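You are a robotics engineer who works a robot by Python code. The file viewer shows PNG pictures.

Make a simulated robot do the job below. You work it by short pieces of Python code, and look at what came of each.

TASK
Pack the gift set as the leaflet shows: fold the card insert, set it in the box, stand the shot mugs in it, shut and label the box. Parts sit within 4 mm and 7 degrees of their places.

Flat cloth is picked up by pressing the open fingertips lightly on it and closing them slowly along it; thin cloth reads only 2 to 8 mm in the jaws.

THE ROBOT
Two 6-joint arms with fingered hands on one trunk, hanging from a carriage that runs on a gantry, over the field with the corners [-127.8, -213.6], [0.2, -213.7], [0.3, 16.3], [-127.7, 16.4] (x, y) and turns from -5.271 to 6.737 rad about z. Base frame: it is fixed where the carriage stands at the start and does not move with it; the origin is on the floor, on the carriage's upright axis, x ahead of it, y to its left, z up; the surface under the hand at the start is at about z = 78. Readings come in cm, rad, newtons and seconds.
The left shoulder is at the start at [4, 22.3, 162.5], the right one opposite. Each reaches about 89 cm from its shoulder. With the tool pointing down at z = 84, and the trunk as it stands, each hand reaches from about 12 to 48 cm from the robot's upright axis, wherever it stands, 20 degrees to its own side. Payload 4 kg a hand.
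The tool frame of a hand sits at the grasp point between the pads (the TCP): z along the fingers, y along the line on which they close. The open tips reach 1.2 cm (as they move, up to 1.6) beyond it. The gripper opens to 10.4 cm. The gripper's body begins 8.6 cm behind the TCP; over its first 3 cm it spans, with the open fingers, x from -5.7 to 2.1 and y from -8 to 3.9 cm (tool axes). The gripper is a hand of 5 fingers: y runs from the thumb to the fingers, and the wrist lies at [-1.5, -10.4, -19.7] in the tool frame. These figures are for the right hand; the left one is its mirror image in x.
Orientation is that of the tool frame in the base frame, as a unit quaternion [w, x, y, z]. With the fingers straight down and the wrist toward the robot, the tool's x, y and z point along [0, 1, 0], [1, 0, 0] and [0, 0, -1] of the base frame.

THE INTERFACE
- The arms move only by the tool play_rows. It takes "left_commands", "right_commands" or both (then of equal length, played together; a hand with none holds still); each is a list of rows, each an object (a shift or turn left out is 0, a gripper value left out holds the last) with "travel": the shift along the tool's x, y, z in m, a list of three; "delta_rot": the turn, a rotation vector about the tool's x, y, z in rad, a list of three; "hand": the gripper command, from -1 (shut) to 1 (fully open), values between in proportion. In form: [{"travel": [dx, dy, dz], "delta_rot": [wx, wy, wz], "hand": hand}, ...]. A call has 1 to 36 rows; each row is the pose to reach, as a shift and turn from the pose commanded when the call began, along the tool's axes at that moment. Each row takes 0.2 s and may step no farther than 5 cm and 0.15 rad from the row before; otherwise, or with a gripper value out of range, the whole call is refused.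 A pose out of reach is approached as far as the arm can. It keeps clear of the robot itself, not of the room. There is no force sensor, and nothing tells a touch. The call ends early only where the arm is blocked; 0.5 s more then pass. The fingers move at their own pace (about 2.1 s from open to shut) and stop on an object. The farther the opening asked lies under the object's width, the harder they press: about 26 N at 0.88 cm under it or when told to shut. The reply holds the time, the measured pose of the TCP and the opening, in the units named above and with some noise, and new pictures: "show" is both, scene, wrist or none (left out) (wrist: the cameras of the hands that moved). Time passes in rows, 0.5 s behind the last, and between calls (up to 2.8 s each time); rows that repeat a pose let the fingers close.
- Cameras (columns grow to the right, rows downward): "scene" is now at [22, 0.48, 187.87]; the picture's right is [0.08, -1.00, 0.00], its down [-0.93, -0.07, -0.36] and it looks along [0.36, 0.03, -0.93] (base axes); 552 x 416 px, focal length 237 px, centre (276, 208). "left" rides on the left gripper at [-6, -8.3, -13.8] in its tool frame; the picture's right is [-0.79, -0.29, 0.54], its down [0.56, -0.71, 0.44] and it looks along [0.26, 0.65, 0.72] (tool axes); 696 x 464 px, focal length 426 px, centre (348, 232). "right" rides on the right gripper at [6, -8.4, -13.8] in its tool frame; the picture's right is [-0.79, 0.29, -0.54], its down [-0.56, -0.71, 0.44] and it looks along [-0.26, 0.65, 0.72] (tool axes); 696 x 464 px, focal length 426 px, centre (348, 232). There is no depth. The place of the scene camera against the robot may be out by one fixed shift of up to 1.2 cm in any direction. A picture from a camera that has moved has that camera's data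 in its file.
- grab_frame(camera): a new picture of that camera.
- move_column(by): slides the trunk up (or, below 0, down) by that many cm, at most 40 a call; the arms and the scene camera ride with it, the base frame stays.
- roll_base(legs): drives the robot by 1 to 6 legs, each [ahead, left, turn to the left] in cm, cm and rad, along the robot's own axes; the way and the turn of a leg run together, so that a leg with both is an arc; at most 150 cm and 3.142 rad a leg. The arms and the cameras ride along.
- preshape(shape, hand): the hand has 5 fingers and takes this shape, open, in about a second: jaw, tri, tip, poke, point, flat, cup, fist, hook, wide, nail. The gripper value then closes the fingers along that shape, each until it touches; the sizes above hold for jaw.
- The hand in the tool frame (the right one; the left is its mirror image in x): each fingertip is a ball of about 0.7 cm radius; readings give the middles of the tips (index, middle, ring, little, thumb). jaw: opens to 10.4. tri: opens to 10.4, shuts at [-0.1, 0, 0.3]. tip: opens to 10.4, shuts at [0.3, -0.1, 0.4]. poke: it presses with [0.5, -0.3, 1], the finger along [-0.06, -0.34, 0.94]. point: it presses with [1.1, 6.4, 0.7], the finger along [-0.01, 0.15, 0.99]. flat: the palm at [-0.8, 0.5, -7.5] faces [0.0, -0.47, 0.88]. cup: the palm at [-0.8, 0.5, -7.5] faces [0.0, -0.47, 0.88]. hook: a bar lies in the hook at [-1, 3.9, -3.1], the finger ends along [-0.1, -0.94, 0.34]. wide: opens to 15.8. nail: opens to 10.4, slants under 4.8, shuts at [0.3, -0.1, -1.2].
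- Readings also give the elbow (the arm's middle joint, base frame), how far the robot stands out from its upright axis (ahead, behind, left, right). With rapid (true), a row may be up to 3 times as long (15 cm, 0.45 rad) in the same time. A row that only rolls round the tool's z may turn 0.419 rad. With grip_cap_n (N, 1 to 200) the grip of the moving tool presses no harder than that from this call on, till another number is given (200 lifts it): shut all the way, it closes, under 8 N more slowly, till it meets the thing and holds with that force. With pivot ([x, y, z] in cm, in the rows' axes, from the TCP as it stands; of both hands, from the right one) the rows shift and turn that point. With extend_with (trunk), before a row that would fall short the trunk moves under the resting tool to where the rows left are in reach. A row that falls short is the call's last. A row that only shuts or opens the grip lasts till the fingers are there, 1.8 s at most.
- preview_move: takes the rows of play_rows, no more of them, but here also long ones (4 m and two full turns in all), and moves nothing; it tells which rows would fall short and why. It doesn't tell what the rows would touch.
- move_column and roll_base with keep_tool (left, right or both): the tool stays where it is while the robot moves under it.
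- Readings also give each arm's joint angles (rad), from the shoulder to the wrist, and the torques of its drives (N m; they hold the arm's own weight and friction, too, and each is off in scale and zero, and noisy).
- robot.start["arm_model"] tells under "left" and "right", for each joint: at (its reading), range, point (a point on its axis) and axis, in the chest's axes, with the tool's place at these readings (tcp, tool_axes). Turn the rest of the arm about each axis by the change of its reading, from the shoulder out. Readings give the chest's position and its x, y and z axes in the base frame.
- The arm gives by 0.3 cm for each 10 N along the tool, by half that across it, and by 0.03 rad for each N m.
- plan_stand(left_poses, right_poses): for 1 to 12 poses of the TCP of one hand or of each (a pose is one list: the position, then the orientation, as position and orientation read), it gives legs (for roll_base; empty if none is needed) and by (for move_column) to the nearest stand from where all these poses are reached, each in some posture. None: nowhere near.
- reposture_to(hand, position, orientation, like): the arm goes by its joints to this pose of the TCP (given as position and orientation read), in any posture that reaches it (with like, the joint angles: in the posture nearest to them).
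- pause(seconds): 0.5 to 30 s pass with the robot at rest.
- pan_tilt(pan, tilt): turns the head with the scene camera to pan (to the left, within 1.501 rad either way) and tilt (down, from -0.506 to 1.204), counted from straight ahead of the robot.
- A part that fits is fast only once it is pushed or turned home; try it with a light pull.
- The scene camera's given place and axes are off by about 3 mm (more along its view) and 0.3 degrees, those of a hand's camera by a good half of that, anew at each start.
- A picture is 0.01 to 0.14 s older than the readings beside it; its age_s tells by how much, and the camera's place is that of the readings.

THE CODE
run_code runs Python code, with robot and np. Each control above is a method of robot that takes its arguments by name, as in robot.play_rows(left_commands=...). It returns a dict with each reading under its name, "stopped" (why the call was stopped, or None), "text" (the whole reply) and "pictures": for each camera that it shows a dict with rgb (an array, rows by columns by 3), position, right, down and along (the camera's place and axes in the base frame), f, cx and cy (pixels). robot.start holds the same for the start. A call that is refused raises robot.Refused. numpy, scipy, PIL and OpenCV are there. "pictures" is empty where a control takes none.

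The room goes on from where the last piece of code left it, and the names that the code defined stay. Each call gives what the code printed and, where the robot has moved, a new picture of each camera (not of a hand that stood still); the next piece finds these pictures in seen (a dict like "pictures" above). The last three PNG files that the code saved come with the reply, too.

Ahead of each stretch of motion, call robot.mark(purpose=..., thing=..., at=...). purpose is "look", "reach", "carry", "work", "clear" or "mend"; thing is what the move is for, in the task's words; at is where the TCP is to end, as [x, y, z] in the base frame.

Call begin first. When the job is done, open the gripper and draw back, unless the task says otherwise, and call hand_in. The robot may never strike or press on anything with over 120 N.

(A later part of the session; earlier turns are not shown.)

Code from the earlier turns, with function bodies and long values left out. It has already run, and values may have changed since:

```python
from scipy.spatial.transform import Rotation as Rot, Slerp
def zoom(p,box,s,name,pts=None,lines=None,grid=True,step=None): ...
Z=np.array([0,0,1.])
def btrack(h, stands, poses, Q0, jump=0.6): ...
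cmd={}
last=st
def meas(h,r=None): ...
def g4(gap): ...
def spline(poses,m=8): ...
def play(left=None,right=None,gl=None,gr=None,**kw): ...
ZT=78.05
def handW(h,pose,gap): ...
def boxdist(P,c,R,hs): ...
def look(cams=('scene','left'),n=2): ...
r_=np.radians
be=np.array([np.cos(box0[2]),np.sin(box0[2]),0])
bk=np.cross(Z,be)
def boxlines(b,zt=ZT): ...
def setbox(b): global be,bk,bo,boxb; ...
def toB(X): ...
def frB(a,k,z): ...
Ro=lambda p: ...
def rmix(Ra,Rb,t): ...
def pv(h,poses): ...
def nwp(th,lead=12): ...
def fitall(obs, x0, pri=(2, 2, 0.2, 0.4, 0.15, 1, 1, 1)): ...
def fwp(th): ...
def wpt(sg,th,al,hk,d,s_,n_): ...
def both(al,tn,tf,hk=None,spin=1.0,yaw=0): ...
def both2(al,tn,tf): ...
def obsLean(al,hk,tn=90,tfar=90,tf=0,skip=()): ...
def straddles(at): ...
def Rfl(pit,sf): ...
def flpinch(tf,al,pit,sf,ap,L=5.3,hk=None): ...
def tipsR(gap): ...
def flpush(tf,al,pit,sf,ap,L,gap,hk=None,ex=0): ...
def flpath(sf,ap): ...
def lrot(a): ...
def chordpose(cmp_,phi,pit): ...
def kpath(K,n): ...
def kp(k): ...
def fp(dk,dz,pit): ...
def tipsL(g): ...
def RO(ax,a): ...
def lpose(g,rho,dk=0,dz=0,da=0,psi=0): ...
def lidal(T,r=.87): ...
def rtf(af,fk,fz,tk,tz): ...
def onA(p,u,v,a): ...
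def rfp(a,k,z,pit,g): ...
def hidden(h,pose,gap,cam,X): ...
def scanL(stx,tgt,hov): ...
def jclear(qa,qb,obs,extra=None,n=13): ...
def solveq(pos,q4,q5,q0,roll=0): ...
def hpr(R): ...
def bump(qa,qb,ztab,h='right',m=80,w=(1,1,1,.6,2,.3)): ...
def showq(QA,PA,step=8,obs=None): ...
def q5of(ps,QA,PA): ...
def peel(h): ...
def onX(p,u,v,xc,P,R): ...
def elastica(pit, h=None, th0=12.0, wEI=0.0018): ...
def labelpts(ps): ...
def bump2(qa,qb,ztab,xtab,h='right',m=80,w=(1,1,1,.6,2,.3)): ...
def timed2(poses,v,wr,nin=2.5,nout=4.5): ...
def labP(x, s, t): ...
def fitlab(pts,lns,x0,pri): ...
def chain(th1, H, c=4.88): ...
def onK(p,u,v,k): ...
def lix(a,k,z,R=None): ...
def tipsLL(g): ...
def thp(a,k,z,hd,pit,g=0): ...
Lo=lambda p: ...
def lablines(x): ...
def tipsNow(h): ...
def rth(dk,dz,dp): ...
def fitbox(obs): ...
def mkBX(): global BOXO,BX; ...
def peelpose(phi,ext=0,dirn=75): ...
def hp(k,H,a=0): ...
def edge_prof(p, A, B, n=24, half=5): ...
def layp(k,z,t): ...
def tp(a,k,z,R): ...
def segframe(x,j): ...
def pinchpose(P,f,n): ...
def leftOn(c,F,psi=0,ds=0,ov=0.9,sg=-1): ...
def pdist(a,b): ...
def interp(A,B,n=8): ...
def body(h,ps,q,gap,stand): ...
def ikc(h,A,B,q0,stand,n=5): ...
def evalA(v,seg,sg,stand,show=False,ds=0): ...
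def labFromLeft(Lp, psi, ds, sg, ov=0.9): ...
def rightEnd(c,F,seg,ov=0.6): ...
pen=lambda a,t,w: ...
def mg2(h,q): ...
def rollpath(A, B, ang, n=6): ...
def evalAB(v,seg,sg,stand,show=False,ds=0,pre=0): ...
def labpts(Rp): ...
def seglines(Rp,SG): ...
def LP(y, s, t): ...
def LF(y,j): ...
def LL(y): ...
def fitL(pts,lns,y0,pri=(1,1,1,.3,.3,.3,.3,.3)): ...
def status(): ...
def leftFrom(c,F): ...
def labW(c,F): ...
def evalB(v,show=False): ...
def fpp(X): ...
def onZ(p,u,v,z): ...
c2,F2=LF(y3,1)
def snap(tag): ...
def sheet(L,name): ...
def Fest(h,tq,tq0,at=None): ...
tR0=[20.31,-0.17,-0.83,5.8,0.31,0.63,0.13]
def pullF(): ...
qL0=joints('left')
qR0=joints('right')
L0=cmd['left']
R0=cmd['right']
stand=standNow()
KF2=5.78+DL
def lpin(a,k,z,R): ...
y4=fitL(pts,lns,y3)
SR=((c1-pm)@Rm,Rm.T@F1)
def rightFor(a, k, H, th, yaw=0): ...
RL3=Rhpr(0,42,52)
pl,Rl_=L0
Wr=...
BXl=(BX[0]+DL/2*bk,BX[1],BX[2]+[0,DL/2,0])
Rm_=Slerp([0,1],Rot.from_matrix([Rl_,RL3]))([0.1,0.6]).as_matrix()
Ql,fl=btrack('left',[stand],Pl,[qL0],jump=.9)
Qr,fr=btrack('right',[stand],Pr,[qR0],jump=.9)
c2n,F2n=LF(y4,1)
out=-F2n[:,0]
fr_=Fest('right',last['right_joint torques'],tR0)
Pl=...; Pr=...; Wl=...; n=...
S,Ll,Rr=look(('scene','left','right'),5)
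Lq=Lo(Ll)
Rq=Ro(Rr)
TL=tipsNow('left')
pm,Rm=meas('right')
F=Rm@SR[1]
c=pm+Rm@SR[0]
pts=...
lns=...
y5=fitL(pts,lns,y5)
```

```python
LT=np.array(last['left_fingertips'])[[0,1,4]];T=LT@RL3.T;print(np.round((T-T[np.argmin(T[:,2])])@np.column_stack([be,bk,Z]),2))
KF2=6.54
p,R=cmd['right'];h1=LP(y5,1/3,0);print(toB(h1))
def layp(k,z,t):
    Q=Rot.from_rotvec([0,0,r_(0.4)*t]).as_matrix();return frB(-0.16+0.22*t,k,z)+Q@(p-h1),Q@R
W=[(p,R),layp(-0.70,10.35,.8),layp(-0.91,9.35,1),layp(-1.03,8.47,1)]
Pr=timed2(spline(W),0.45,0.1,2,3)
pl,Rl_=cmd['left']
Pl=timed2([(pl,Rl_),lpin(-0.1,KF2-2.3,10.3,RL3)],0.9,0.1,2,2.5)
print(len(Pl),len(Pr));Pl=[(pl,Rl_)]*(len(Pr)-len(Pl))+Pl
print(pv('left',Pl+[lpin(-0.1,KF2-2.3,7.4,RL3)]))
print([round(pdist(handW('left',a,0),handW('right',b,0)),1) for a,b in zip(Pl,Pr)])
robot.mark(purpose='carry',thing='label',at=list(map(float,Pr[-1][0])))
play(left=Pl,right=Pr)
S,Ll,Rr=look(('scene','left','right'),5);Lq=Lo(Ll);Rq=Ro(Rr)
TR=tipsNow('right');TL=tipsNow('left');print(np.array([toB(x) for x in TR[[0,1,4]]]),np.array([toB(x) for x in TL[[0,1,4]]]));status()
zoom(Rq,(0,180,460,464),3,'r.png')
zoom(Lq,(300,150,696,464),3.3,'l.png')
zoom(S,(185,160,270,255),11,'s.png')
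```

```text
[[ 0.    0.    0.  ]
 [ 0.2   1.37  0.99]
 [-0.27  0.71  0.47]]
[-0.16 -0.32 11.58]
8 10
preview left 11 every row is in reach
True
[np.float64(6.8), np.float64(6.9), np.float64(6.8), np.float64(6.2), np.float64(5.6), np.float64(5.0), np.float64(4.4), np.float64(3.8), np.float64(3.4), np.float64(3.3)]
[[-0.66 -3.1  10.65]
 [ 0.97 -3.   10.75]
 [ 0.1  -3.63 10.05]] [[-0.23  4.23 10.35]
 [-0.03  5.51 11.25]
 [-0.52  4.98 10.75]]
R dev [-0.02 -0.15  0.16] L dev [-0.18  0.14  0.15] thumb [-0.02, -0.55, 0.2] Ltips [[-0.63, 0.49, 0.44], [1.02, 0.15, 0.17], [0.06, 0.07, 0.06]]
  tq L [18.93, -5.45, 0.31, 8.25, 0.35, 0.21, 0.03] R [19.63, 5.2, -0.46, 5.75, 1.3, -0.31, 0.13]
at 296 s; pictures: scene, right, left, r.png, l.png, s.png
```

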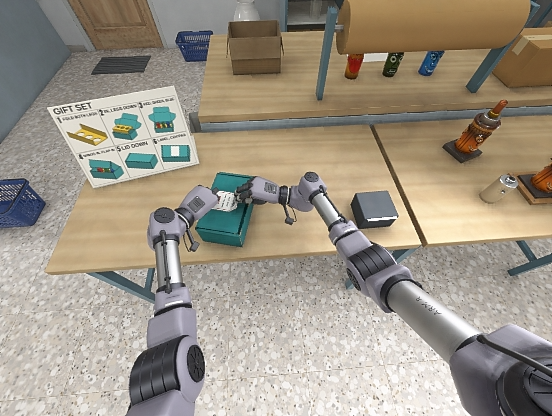

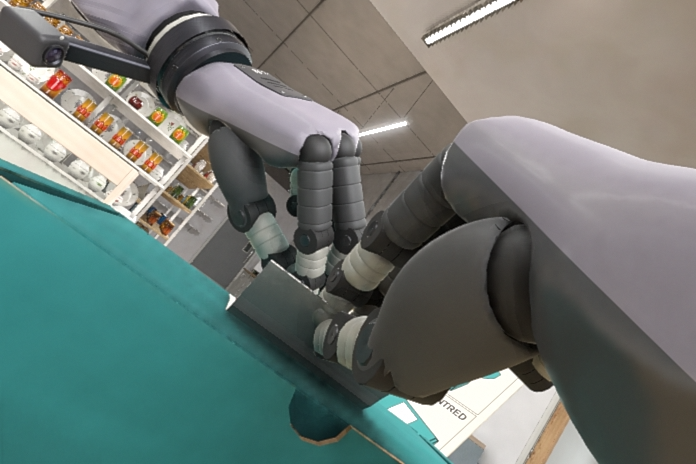

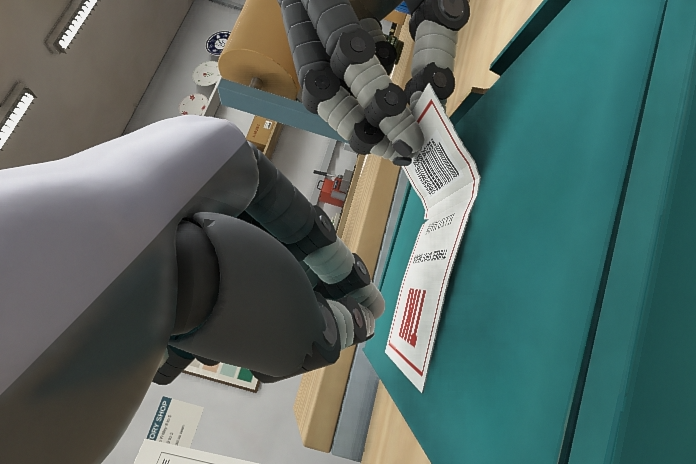

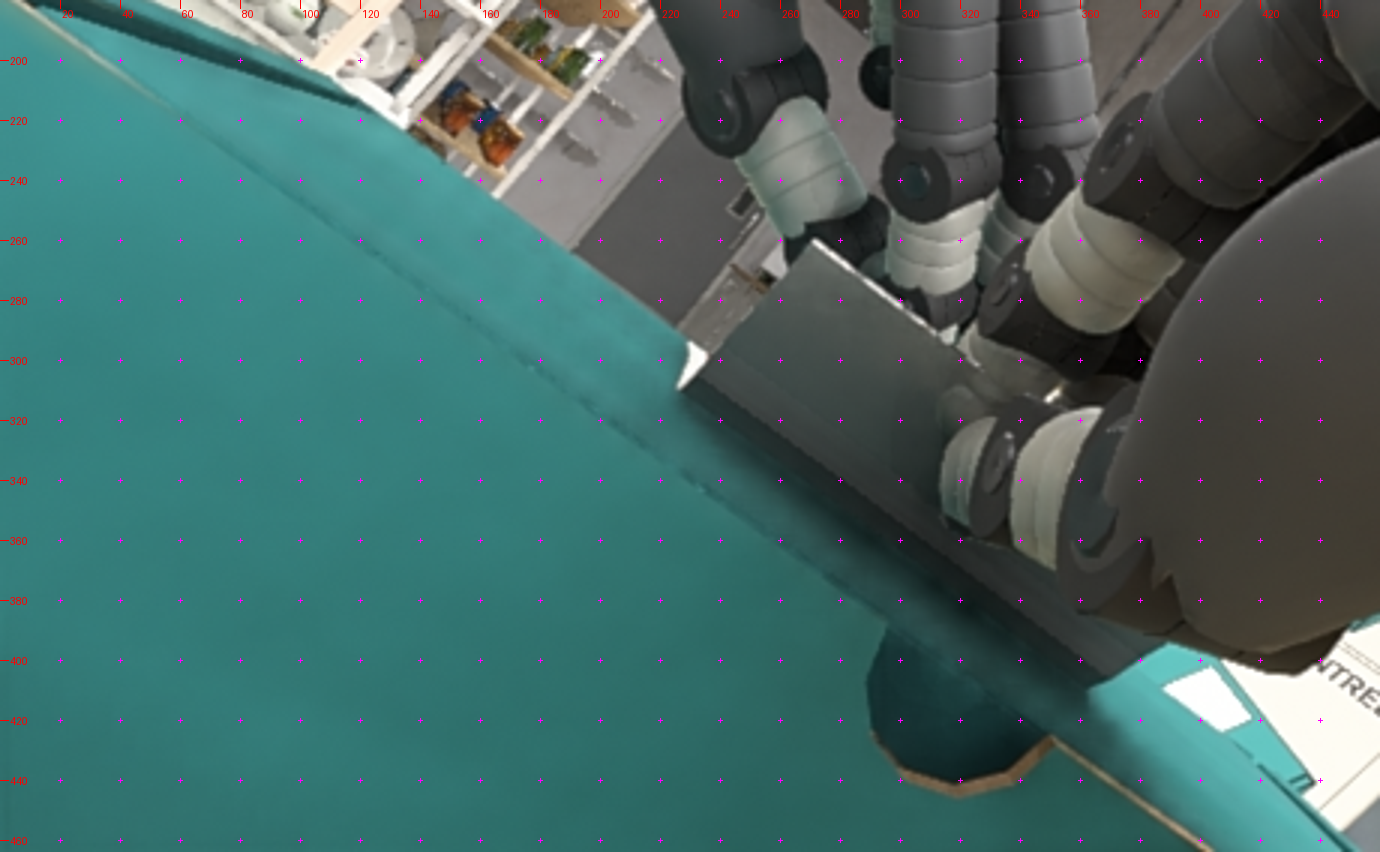

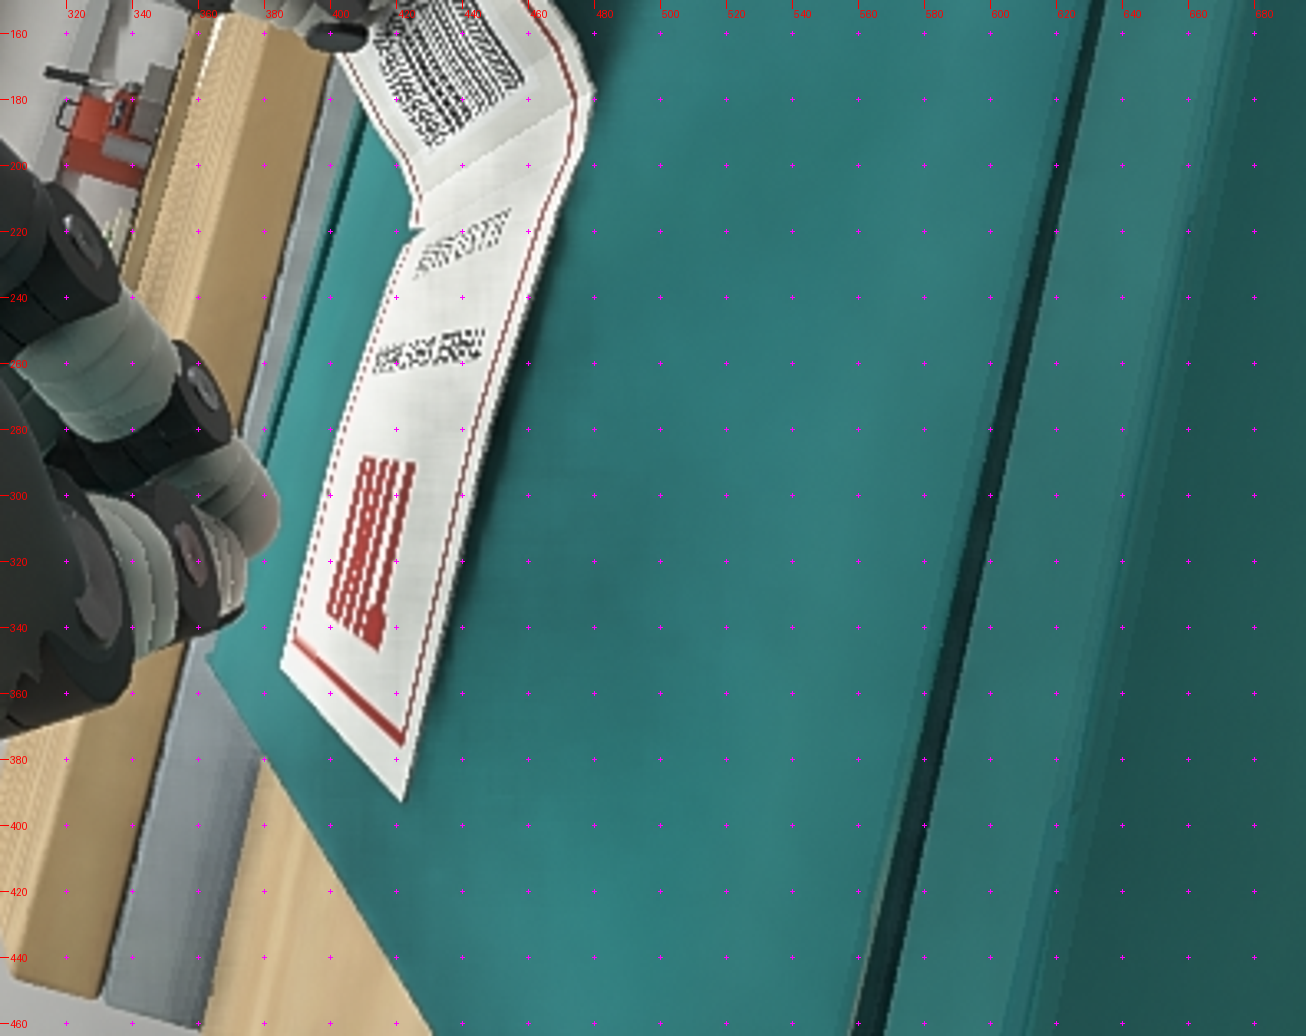

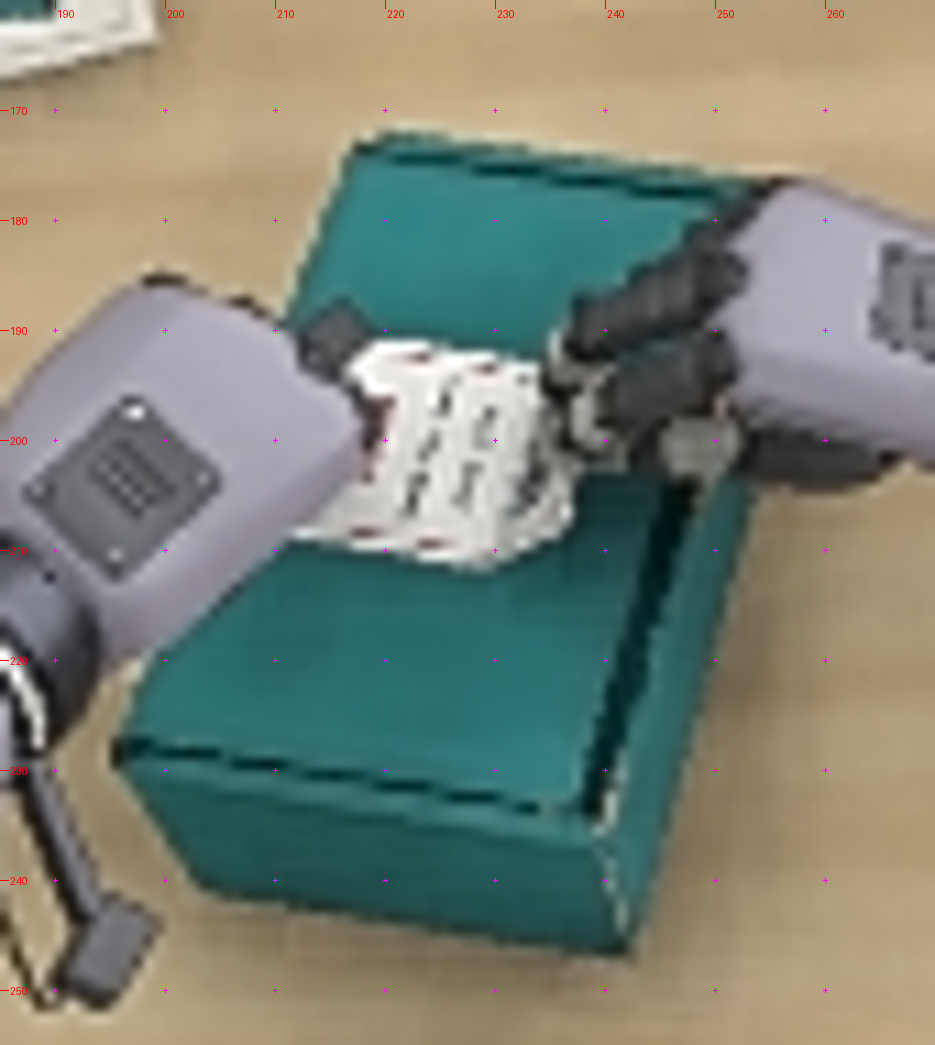

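```python
pts=[(Rq,(0,-1),(271,259)),(Rq,(1/3,-1),(225.5,310.5)),(Rq,(1/3,1),(365,409)),(Lq,(1,-1),(422,393.5)),(Lq,(1,1),(384.5,352)),(Lq,(1/3,-1),(481,180)),(Lq,(0,-1),(429.5,83)),(S,(0,-1),(236.8,208)),(S,(1/3,-1),(229.5,212))]
lns=[(Rq,(0,-1),(0,1),(312,291)),(Lq,(1/3,-1),(2/3,-1),(462,240)),(Lq,(2/3,-1),(1,-1),(440,320)),(Lq,(1/3,1),(2/3,1),(408,260)),(Lq,(2/3,1),(1,1),(392,320)),(Lq,(0,1),(1/3,1),(408,178)),(S,(1/3,1),(2/3,1),(228,191.7)),(S,(1/3,-1),(2/3,-1),(222,210.8)),(S,(2/3,-1),(1,-1),(213,209.3))]
y6=y5.copy();y6[:3]+=cmd['right'][0]-p;y6[6:]=[r_(44),0]
y6=fitL(pts,lns,y6)
for s_ in (0,1/3,2/3,1):print(toB(LP(y6,s_,-1)),toB(LP(y6,s_,1)))
print('L: label corners',onA(Lq,422,393.5,-3.8),onA(Lq,384.5,352,3.83),'hinge',onA(Lq,362,350,12.1),onZ(Lq,380,379,8.33),onZ(Lq,430,462,8.33))
print('L: lid near edge',onZ(Lq,597,300,8.33),onZ(Lq,558,460,8.35),'far gap',onZ(Lq,395,230,8.25))
print('notch ends',onK(Rq,296,388,-6.85),onK(Rq,351,425.5,-6.85),'bottom',onK(Rq,319,445.5,-6.93),'notch L',onK(Lq,490,68,-6.8),onK(Lq,470,88,-6.8))
print('S: gap lines',onZ(S,215,230.2,8.25),onZ(S,228,174.8,8.25),'ends',onZ(S,215,233,8.25),onZ(S,228,172.7,8.25),'label',onZ(S,222,210.8,8.45),onZ(S,222,191,8.33))
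```

```text
res [ 0.4  0.2  1.1 -0.9 -0.3 -0.5  0.3 -0.1 -0.2 -0.2  0.9 -0.9  0.9  0.7 -1.7  0.6 -0.8 -0.9  0.3  0.2 -0.2  0.3 -0.   0.   0.6 -0.9 -0.7] bends [47.83 -5.26] shift [ 0.11 -0.07 -0.2 ]
[-3.61 -3.91 10.79] [ 4.02 -3.87 10.8 ]
[-3.62 -1.19  8.16] [ 4.01 -1.15  8.17]
[-3.64  2.59  8.41] [3.99 2.63 8.42]
[-3.66  6.37  8.31] [3.97 6.41 8.32]
L: label corners [-3.8   6.35  8.37] [3.83 6.41 8.33] hinge [12.1   7.78  8.17] [3.18 7.61 8.33] [-5.85  7.64  8.33]
L: lid near edge [-11.19   2.73   8.33] [-11.13   5.32   8.35] far gap [11.85 -0.88  8.25]
notch ends [-0.78 -6.85  8.01] [ 1.38 -6.85  8.05] bottom [ 0.85 -6.93  7.05] notch L [-0.97 -6.8   8.19] [ 1.09 -6.8   8.3 ]
S: gap lines [-11.22   1.26   8.25] [11.75  3.53  8.25] ends [-12.17   0.96   8.25] [12.74  3.81  8.25] label [-3.93  1.1   8.45] [4.1  3.53 8.33]
at 296 s; pictures: none, as the robot has not moved
```

```python
tL0=list(last['left_joint torques']);p,R=cmd['right'];p1=p+0.17*bk+0.05*be
Pl=[lpin(0.2,KF2-2.3,z,RL3) for z in(10.1,9.7,9.3,8.9,8.5,8.15,7.9)];Pr=[(p1,R)]*len(Pl)
robot.mark(purpose='work',thing='label',at=list(map(float,Pl[-1][0])))
play(left=Pl,right=Pr)
Fl=Fest('left',last['left_joint torques'],tL0);TL=tipsNow('left');print('left force (a,k,z)',Fl@np.column_stack([be,bk,Z]),np.array([toB(x) for x in TL[[0,1,4]]]));status()
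S,Ll,Rr=look(('scene','left','right'),3);Lq=Lo(Ll);Rq=Ro(Rr)
print('tips',last['left_fingertips'])
zoom(Rq,(0,180,460,464),3,'r.png')
zoom(Lq,(280,50,696,464),3,'l.png')
zoom(S,(185,160,270,255),11,'s.png',lines=boxlines(boxb))
```

```text
left force (a,k,z) [  1.97   2.73 -17.57] [[ 0.18  4.23  7.95]
 [ 0.26  5.58  8.85]
 [-0.2   4.95  8.35]]
R dev [ 0.11 -0.27 -0.  ] L dev [0.08 0.16 0.94] thumb [-0.02, -0.55, 0.2] Ltips [[-0.6, 0.63, 0.53], [1.02, 0.15, 0.17], [0.1, 0.01, 0.13]]
  tq L [9.1, -0.33, 0.26, 0.53, -1.78, 0.47, -0.1] R [20.56, 4.47, -0.47, 6.47, 1.48, -0.16, 0.2]
tips [[-0.6, 0.63, 0.53], [1.02, 0.15, 0.17], [2.68, -0.48, -6.64], [4.25, -0.69, -7.06], [0.1, 0.01, 0.13]]
at 298 s; pictures: scene, left, r.png, l.png, s.png
```

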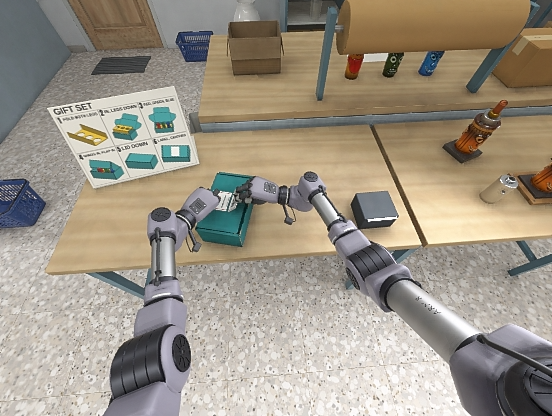

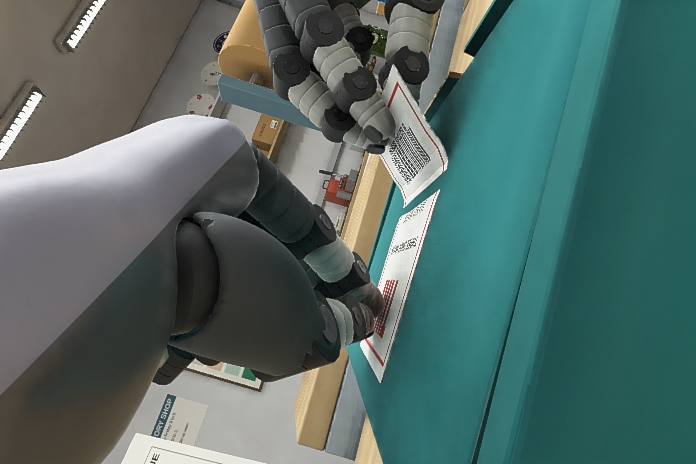

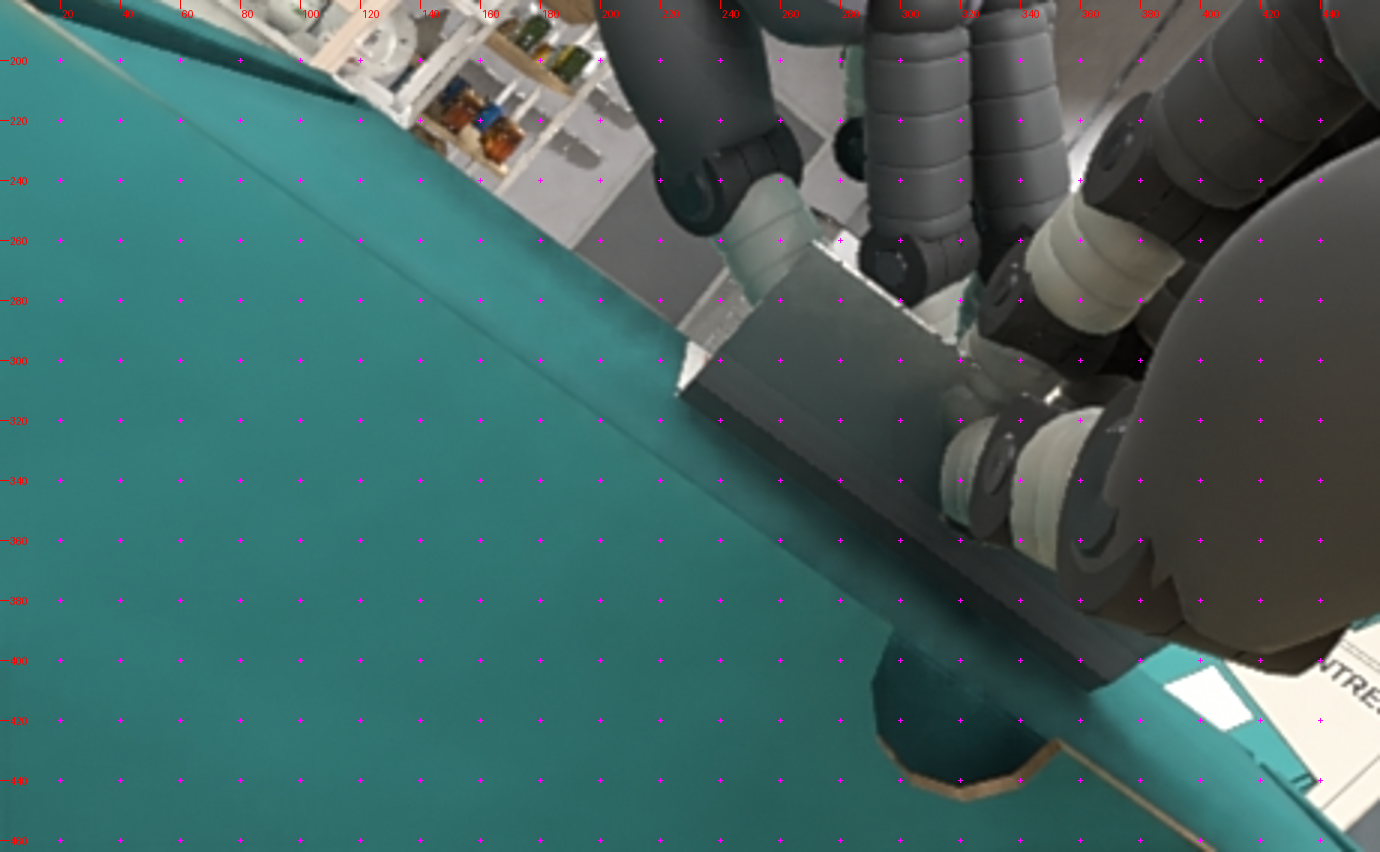

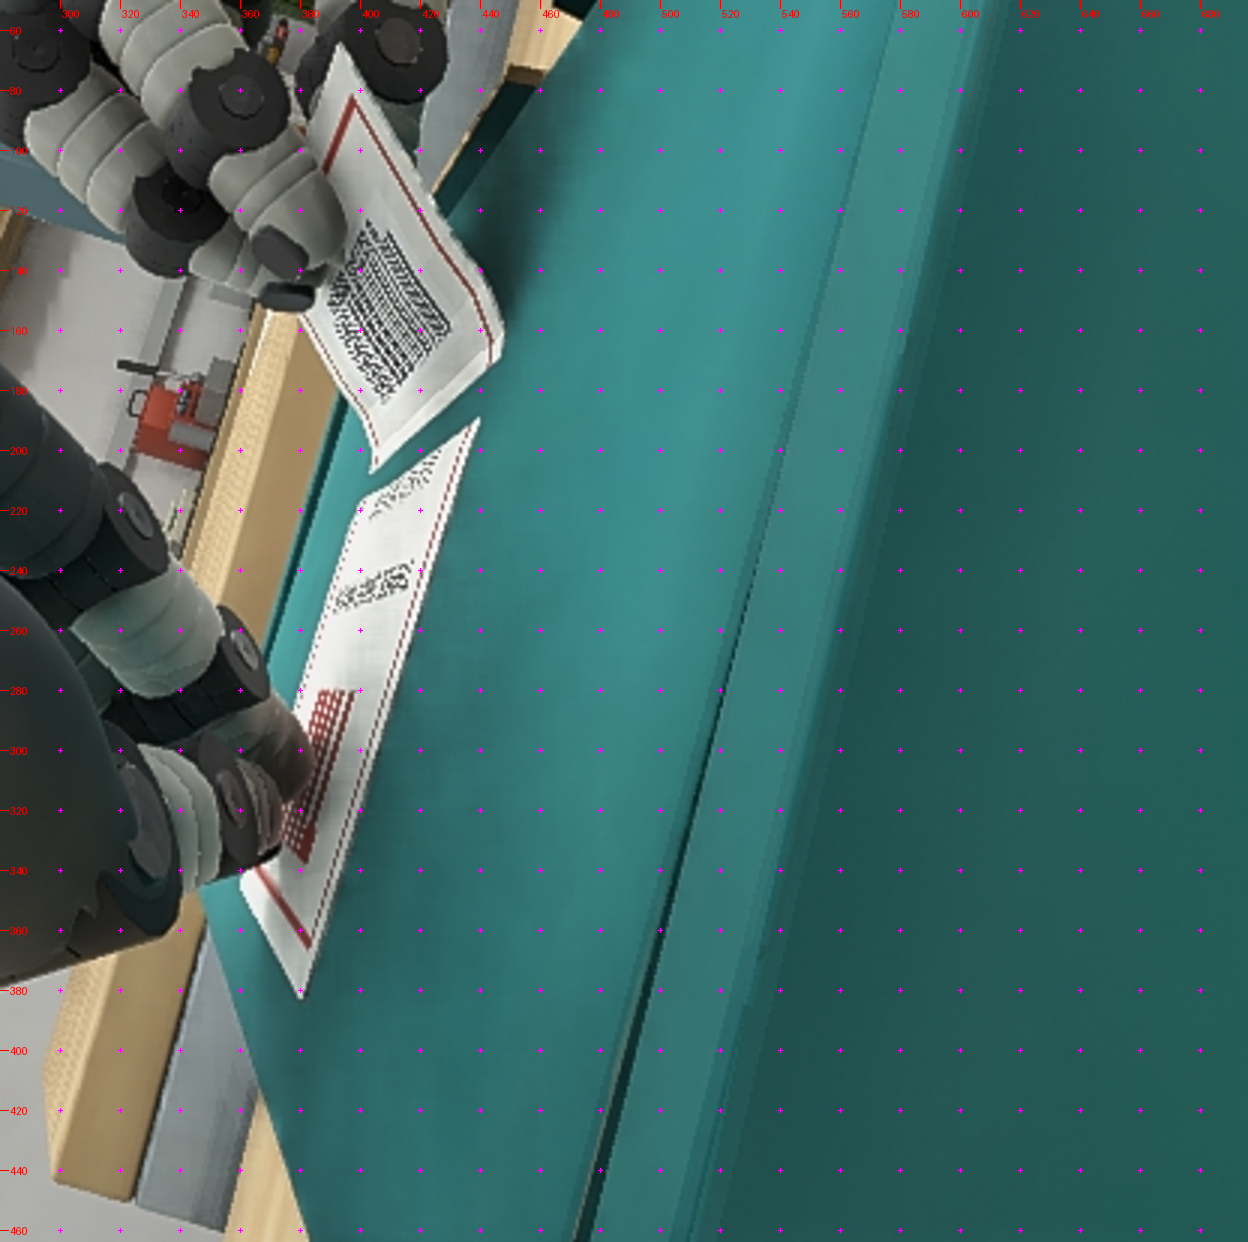

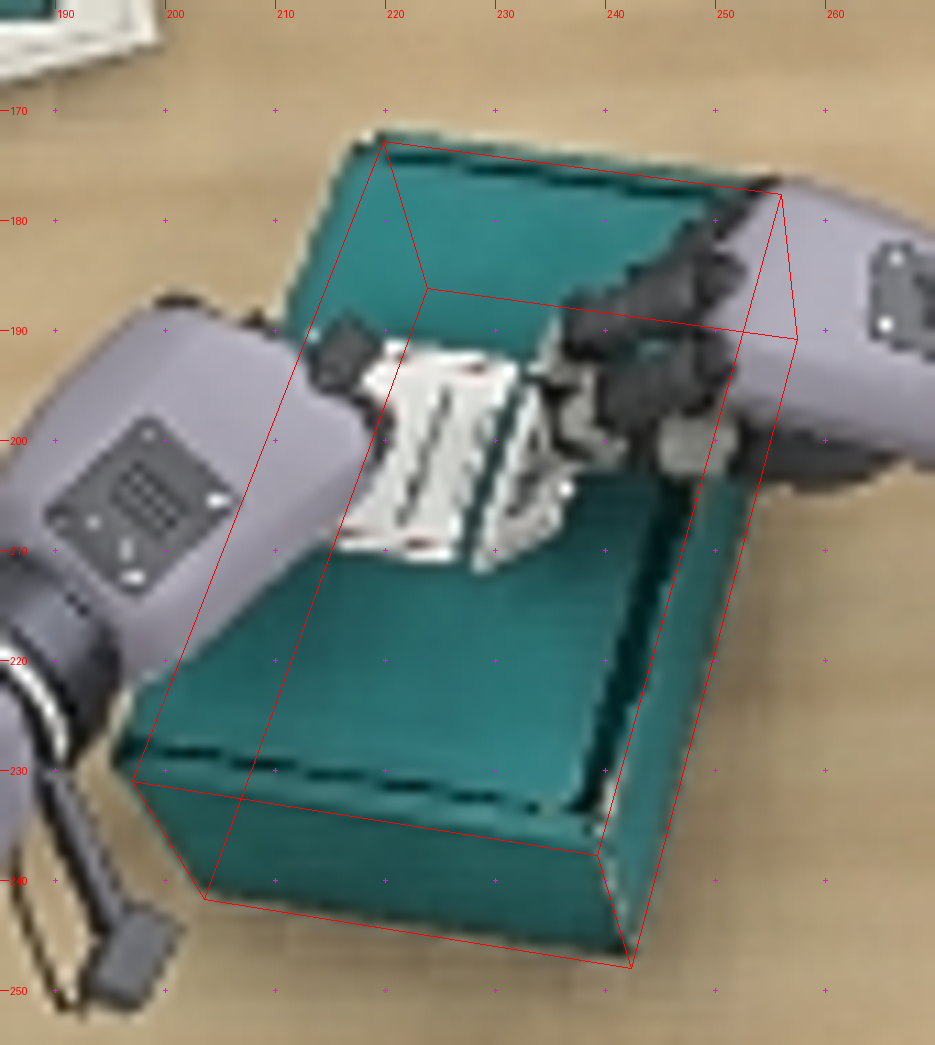

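```python
print('L: label corners',onA(Lq,380.5,383,-3.55),onA(Lq,360,344,4.08),'hinge',onA(Lq,347,345,12.3),onZ(Lq,365,410,8.33),onZ(Lq,383,463,8.33),'cam',toB(Lq['position']))
tR0=[19.63,5.2,-0.46,5.75,1.3,-0.31,0.13];Mb=np.column_stack([be,bk,Z])
def forces():
    fl,fr=Fest('left',last['left_joint torques'],tL0)@Mb,Fest('right',last['right_joint torques'],tR0)@Mb;print('  F left',np.round(fl,1),'right',np.round(fr,1));return fl,fr
forces()
robot.mark(purpose='clear',thing='label',at=list(map(float,cmd['right'][0])))
play(right=[cmd['right']],gr=g4(0.8));print(last['right_finger_gap'],last['right_fingertips']);forces()
S,Ll,Rr=look(('scene','left','right'),3);Lq=Lo(Ll);Rq=Ro(Rr)
TR=tipsNow('right');print(np.array([toB(x) for x in TR[[0,1,4]]]))
zoom(Rq,(0,180,460,464),3,'r.png')
zoom(Lq,(280,0,600,400),3,'l.png')
```

```text
L: label corners [-3.55  6.46  8.32] [4.08 6.5  8.28] hinge [12.3   7.89  8.04] [-2.33  7.7   8.33] [-6.52  7.63  8.33] cam [-17.19   3.71  11.06]
  F left [  2.    2.7 -17.6] right [0.4 1.8 0.6]
1.31 [[0.62, 1.12, 0.43], [-0.91, 1.06, 0.45], [-2.58, -0.73, -5.68], [-4.2, -0.88, -6.23], [0.08, -1.57, 0.31]]
  F left [  1.7   2.  -16.5] right [ 1.6  0.2 -1.1]
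[[-0.71 -2.49 11.35]
 [ 0.92 -2.39 11.45]
 [ 0.27 -3.9   9.15]]
at 300 s; pictures: scene, right, r.png, l.png
```

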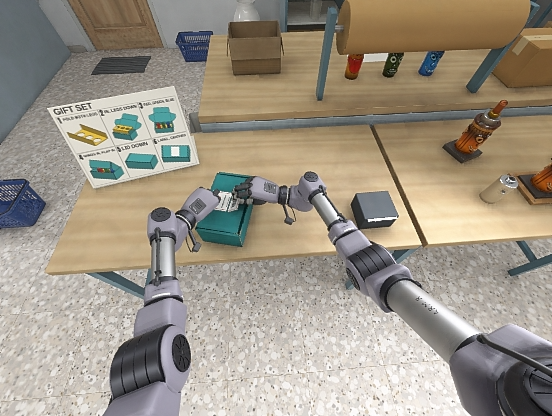

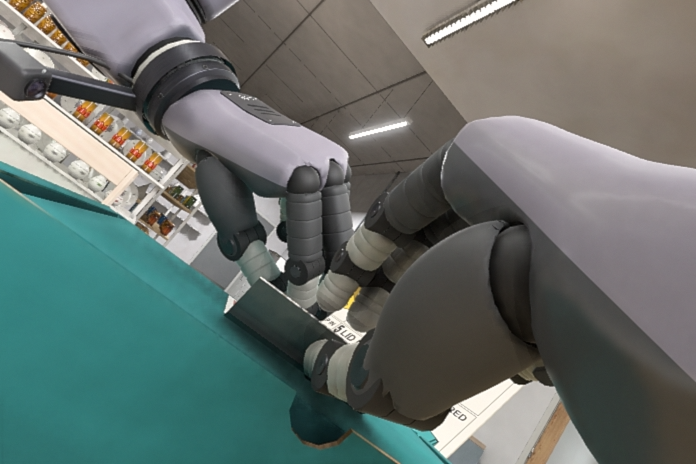

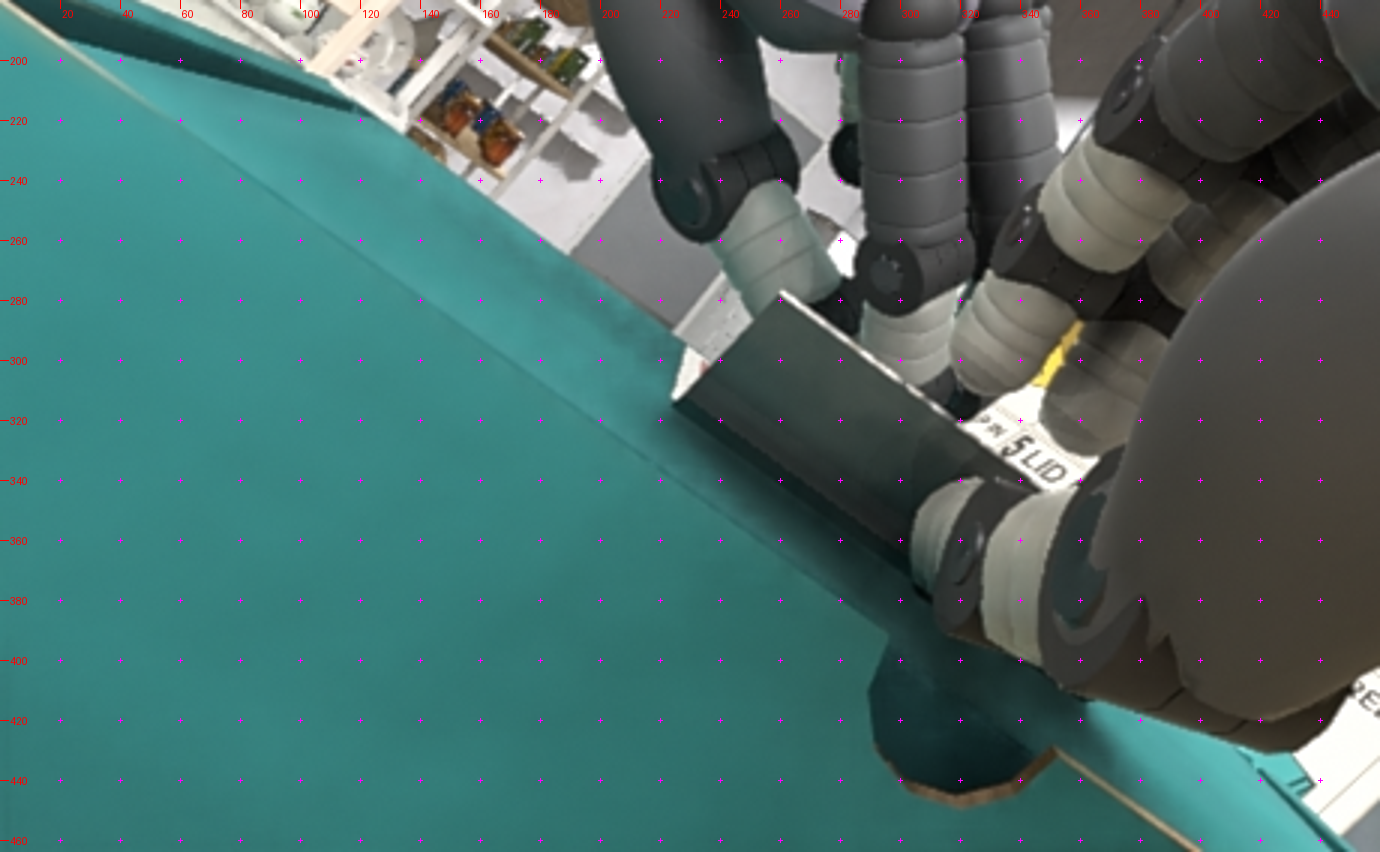

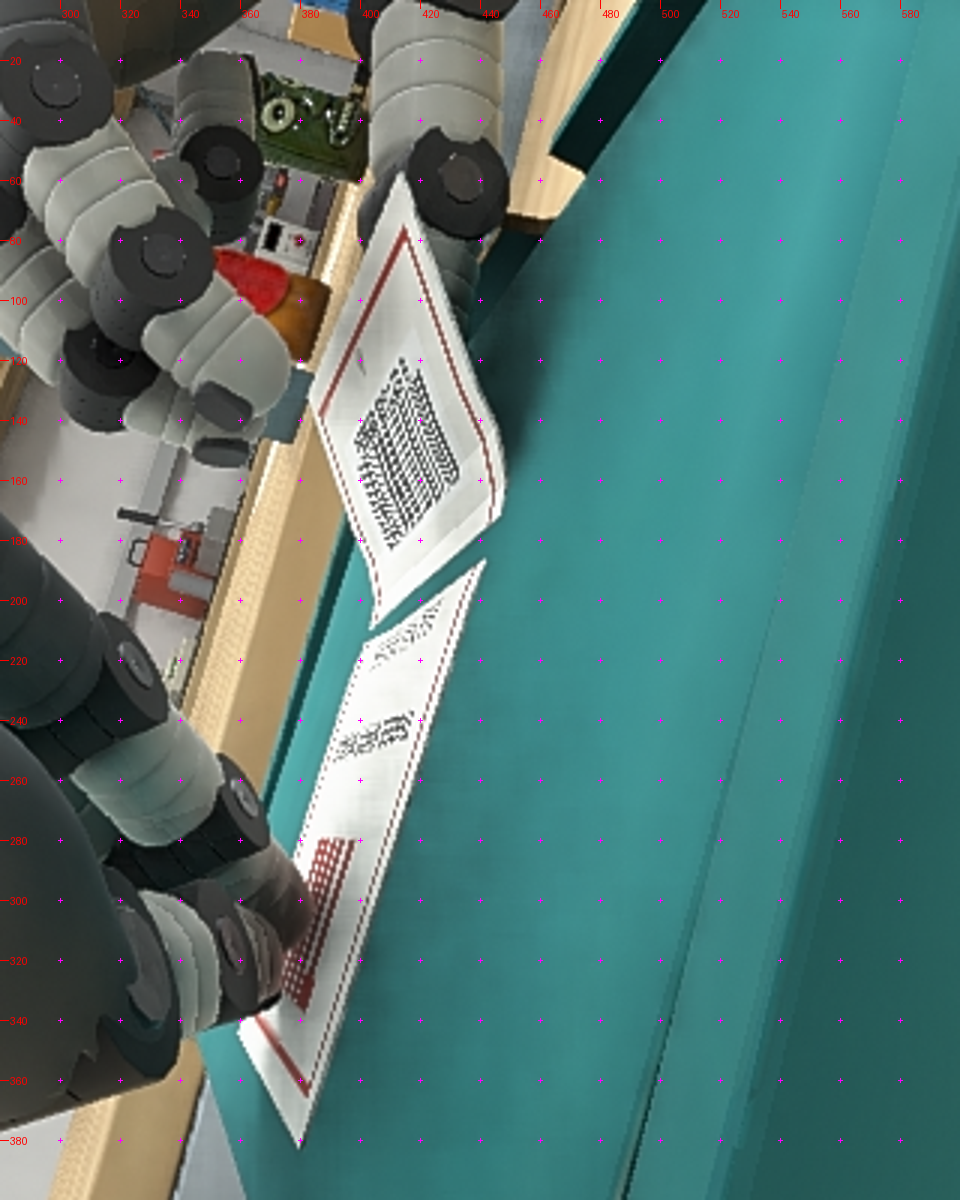

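```python
p,R=cmd['right'];p1=p-3.3*bk+0.45*Z
P=timed2([(p,R),(p1,R)],0.45,0.1,2,2);pv('right',P)
robot.mark(purpose='clear',thing='label',at=list(map(float,p1)))
play(right=P);forces()
S,Ll,Rr=look(('scene','left','right'),3);Lq=Lo(Ll);Rq=Ro(Rr)
TR=tipsNow('right');print(np.array([toB(x) for x in TR[[0,1,4]]]));status()
zoom(Rq,(0,180,460,464),3,'r.png')
zoom(Lq,(280,0,600,400),3,'l.png')
zoom(S,(185,160,270,255),11,'s.png',lines=boxlines(boxb))
```

```text
preview right 10 every row is in reach
  F left [ -1.8   3.7 -14.4] right [ 0.3 -1.4 -0.6]
[[-0.7  -5.79 11.85]
 [ 0.92 -5.69 11.95]
 [ 0.15 -7.12  9.95]]
R dev [ 0.01 -0.15  0.14] L dev [0.19 0.1  0.83] thumb [0.09, -1.17, 0.2] Ltips [[-0.62, 0.82, 0.47], [0.96, 0.34, 0.14], [0.0, 0.18, 0.06]]
  tq L [10.39, 0.6, 0.26, 1.72, -1.9, 0.52, -0.06] R [17.42, 5.92, -0.55, 6.09, 1.15, -0.08, 0.25]
at 303 s; pictures: scene, right, r.png, l.png, s.png
```

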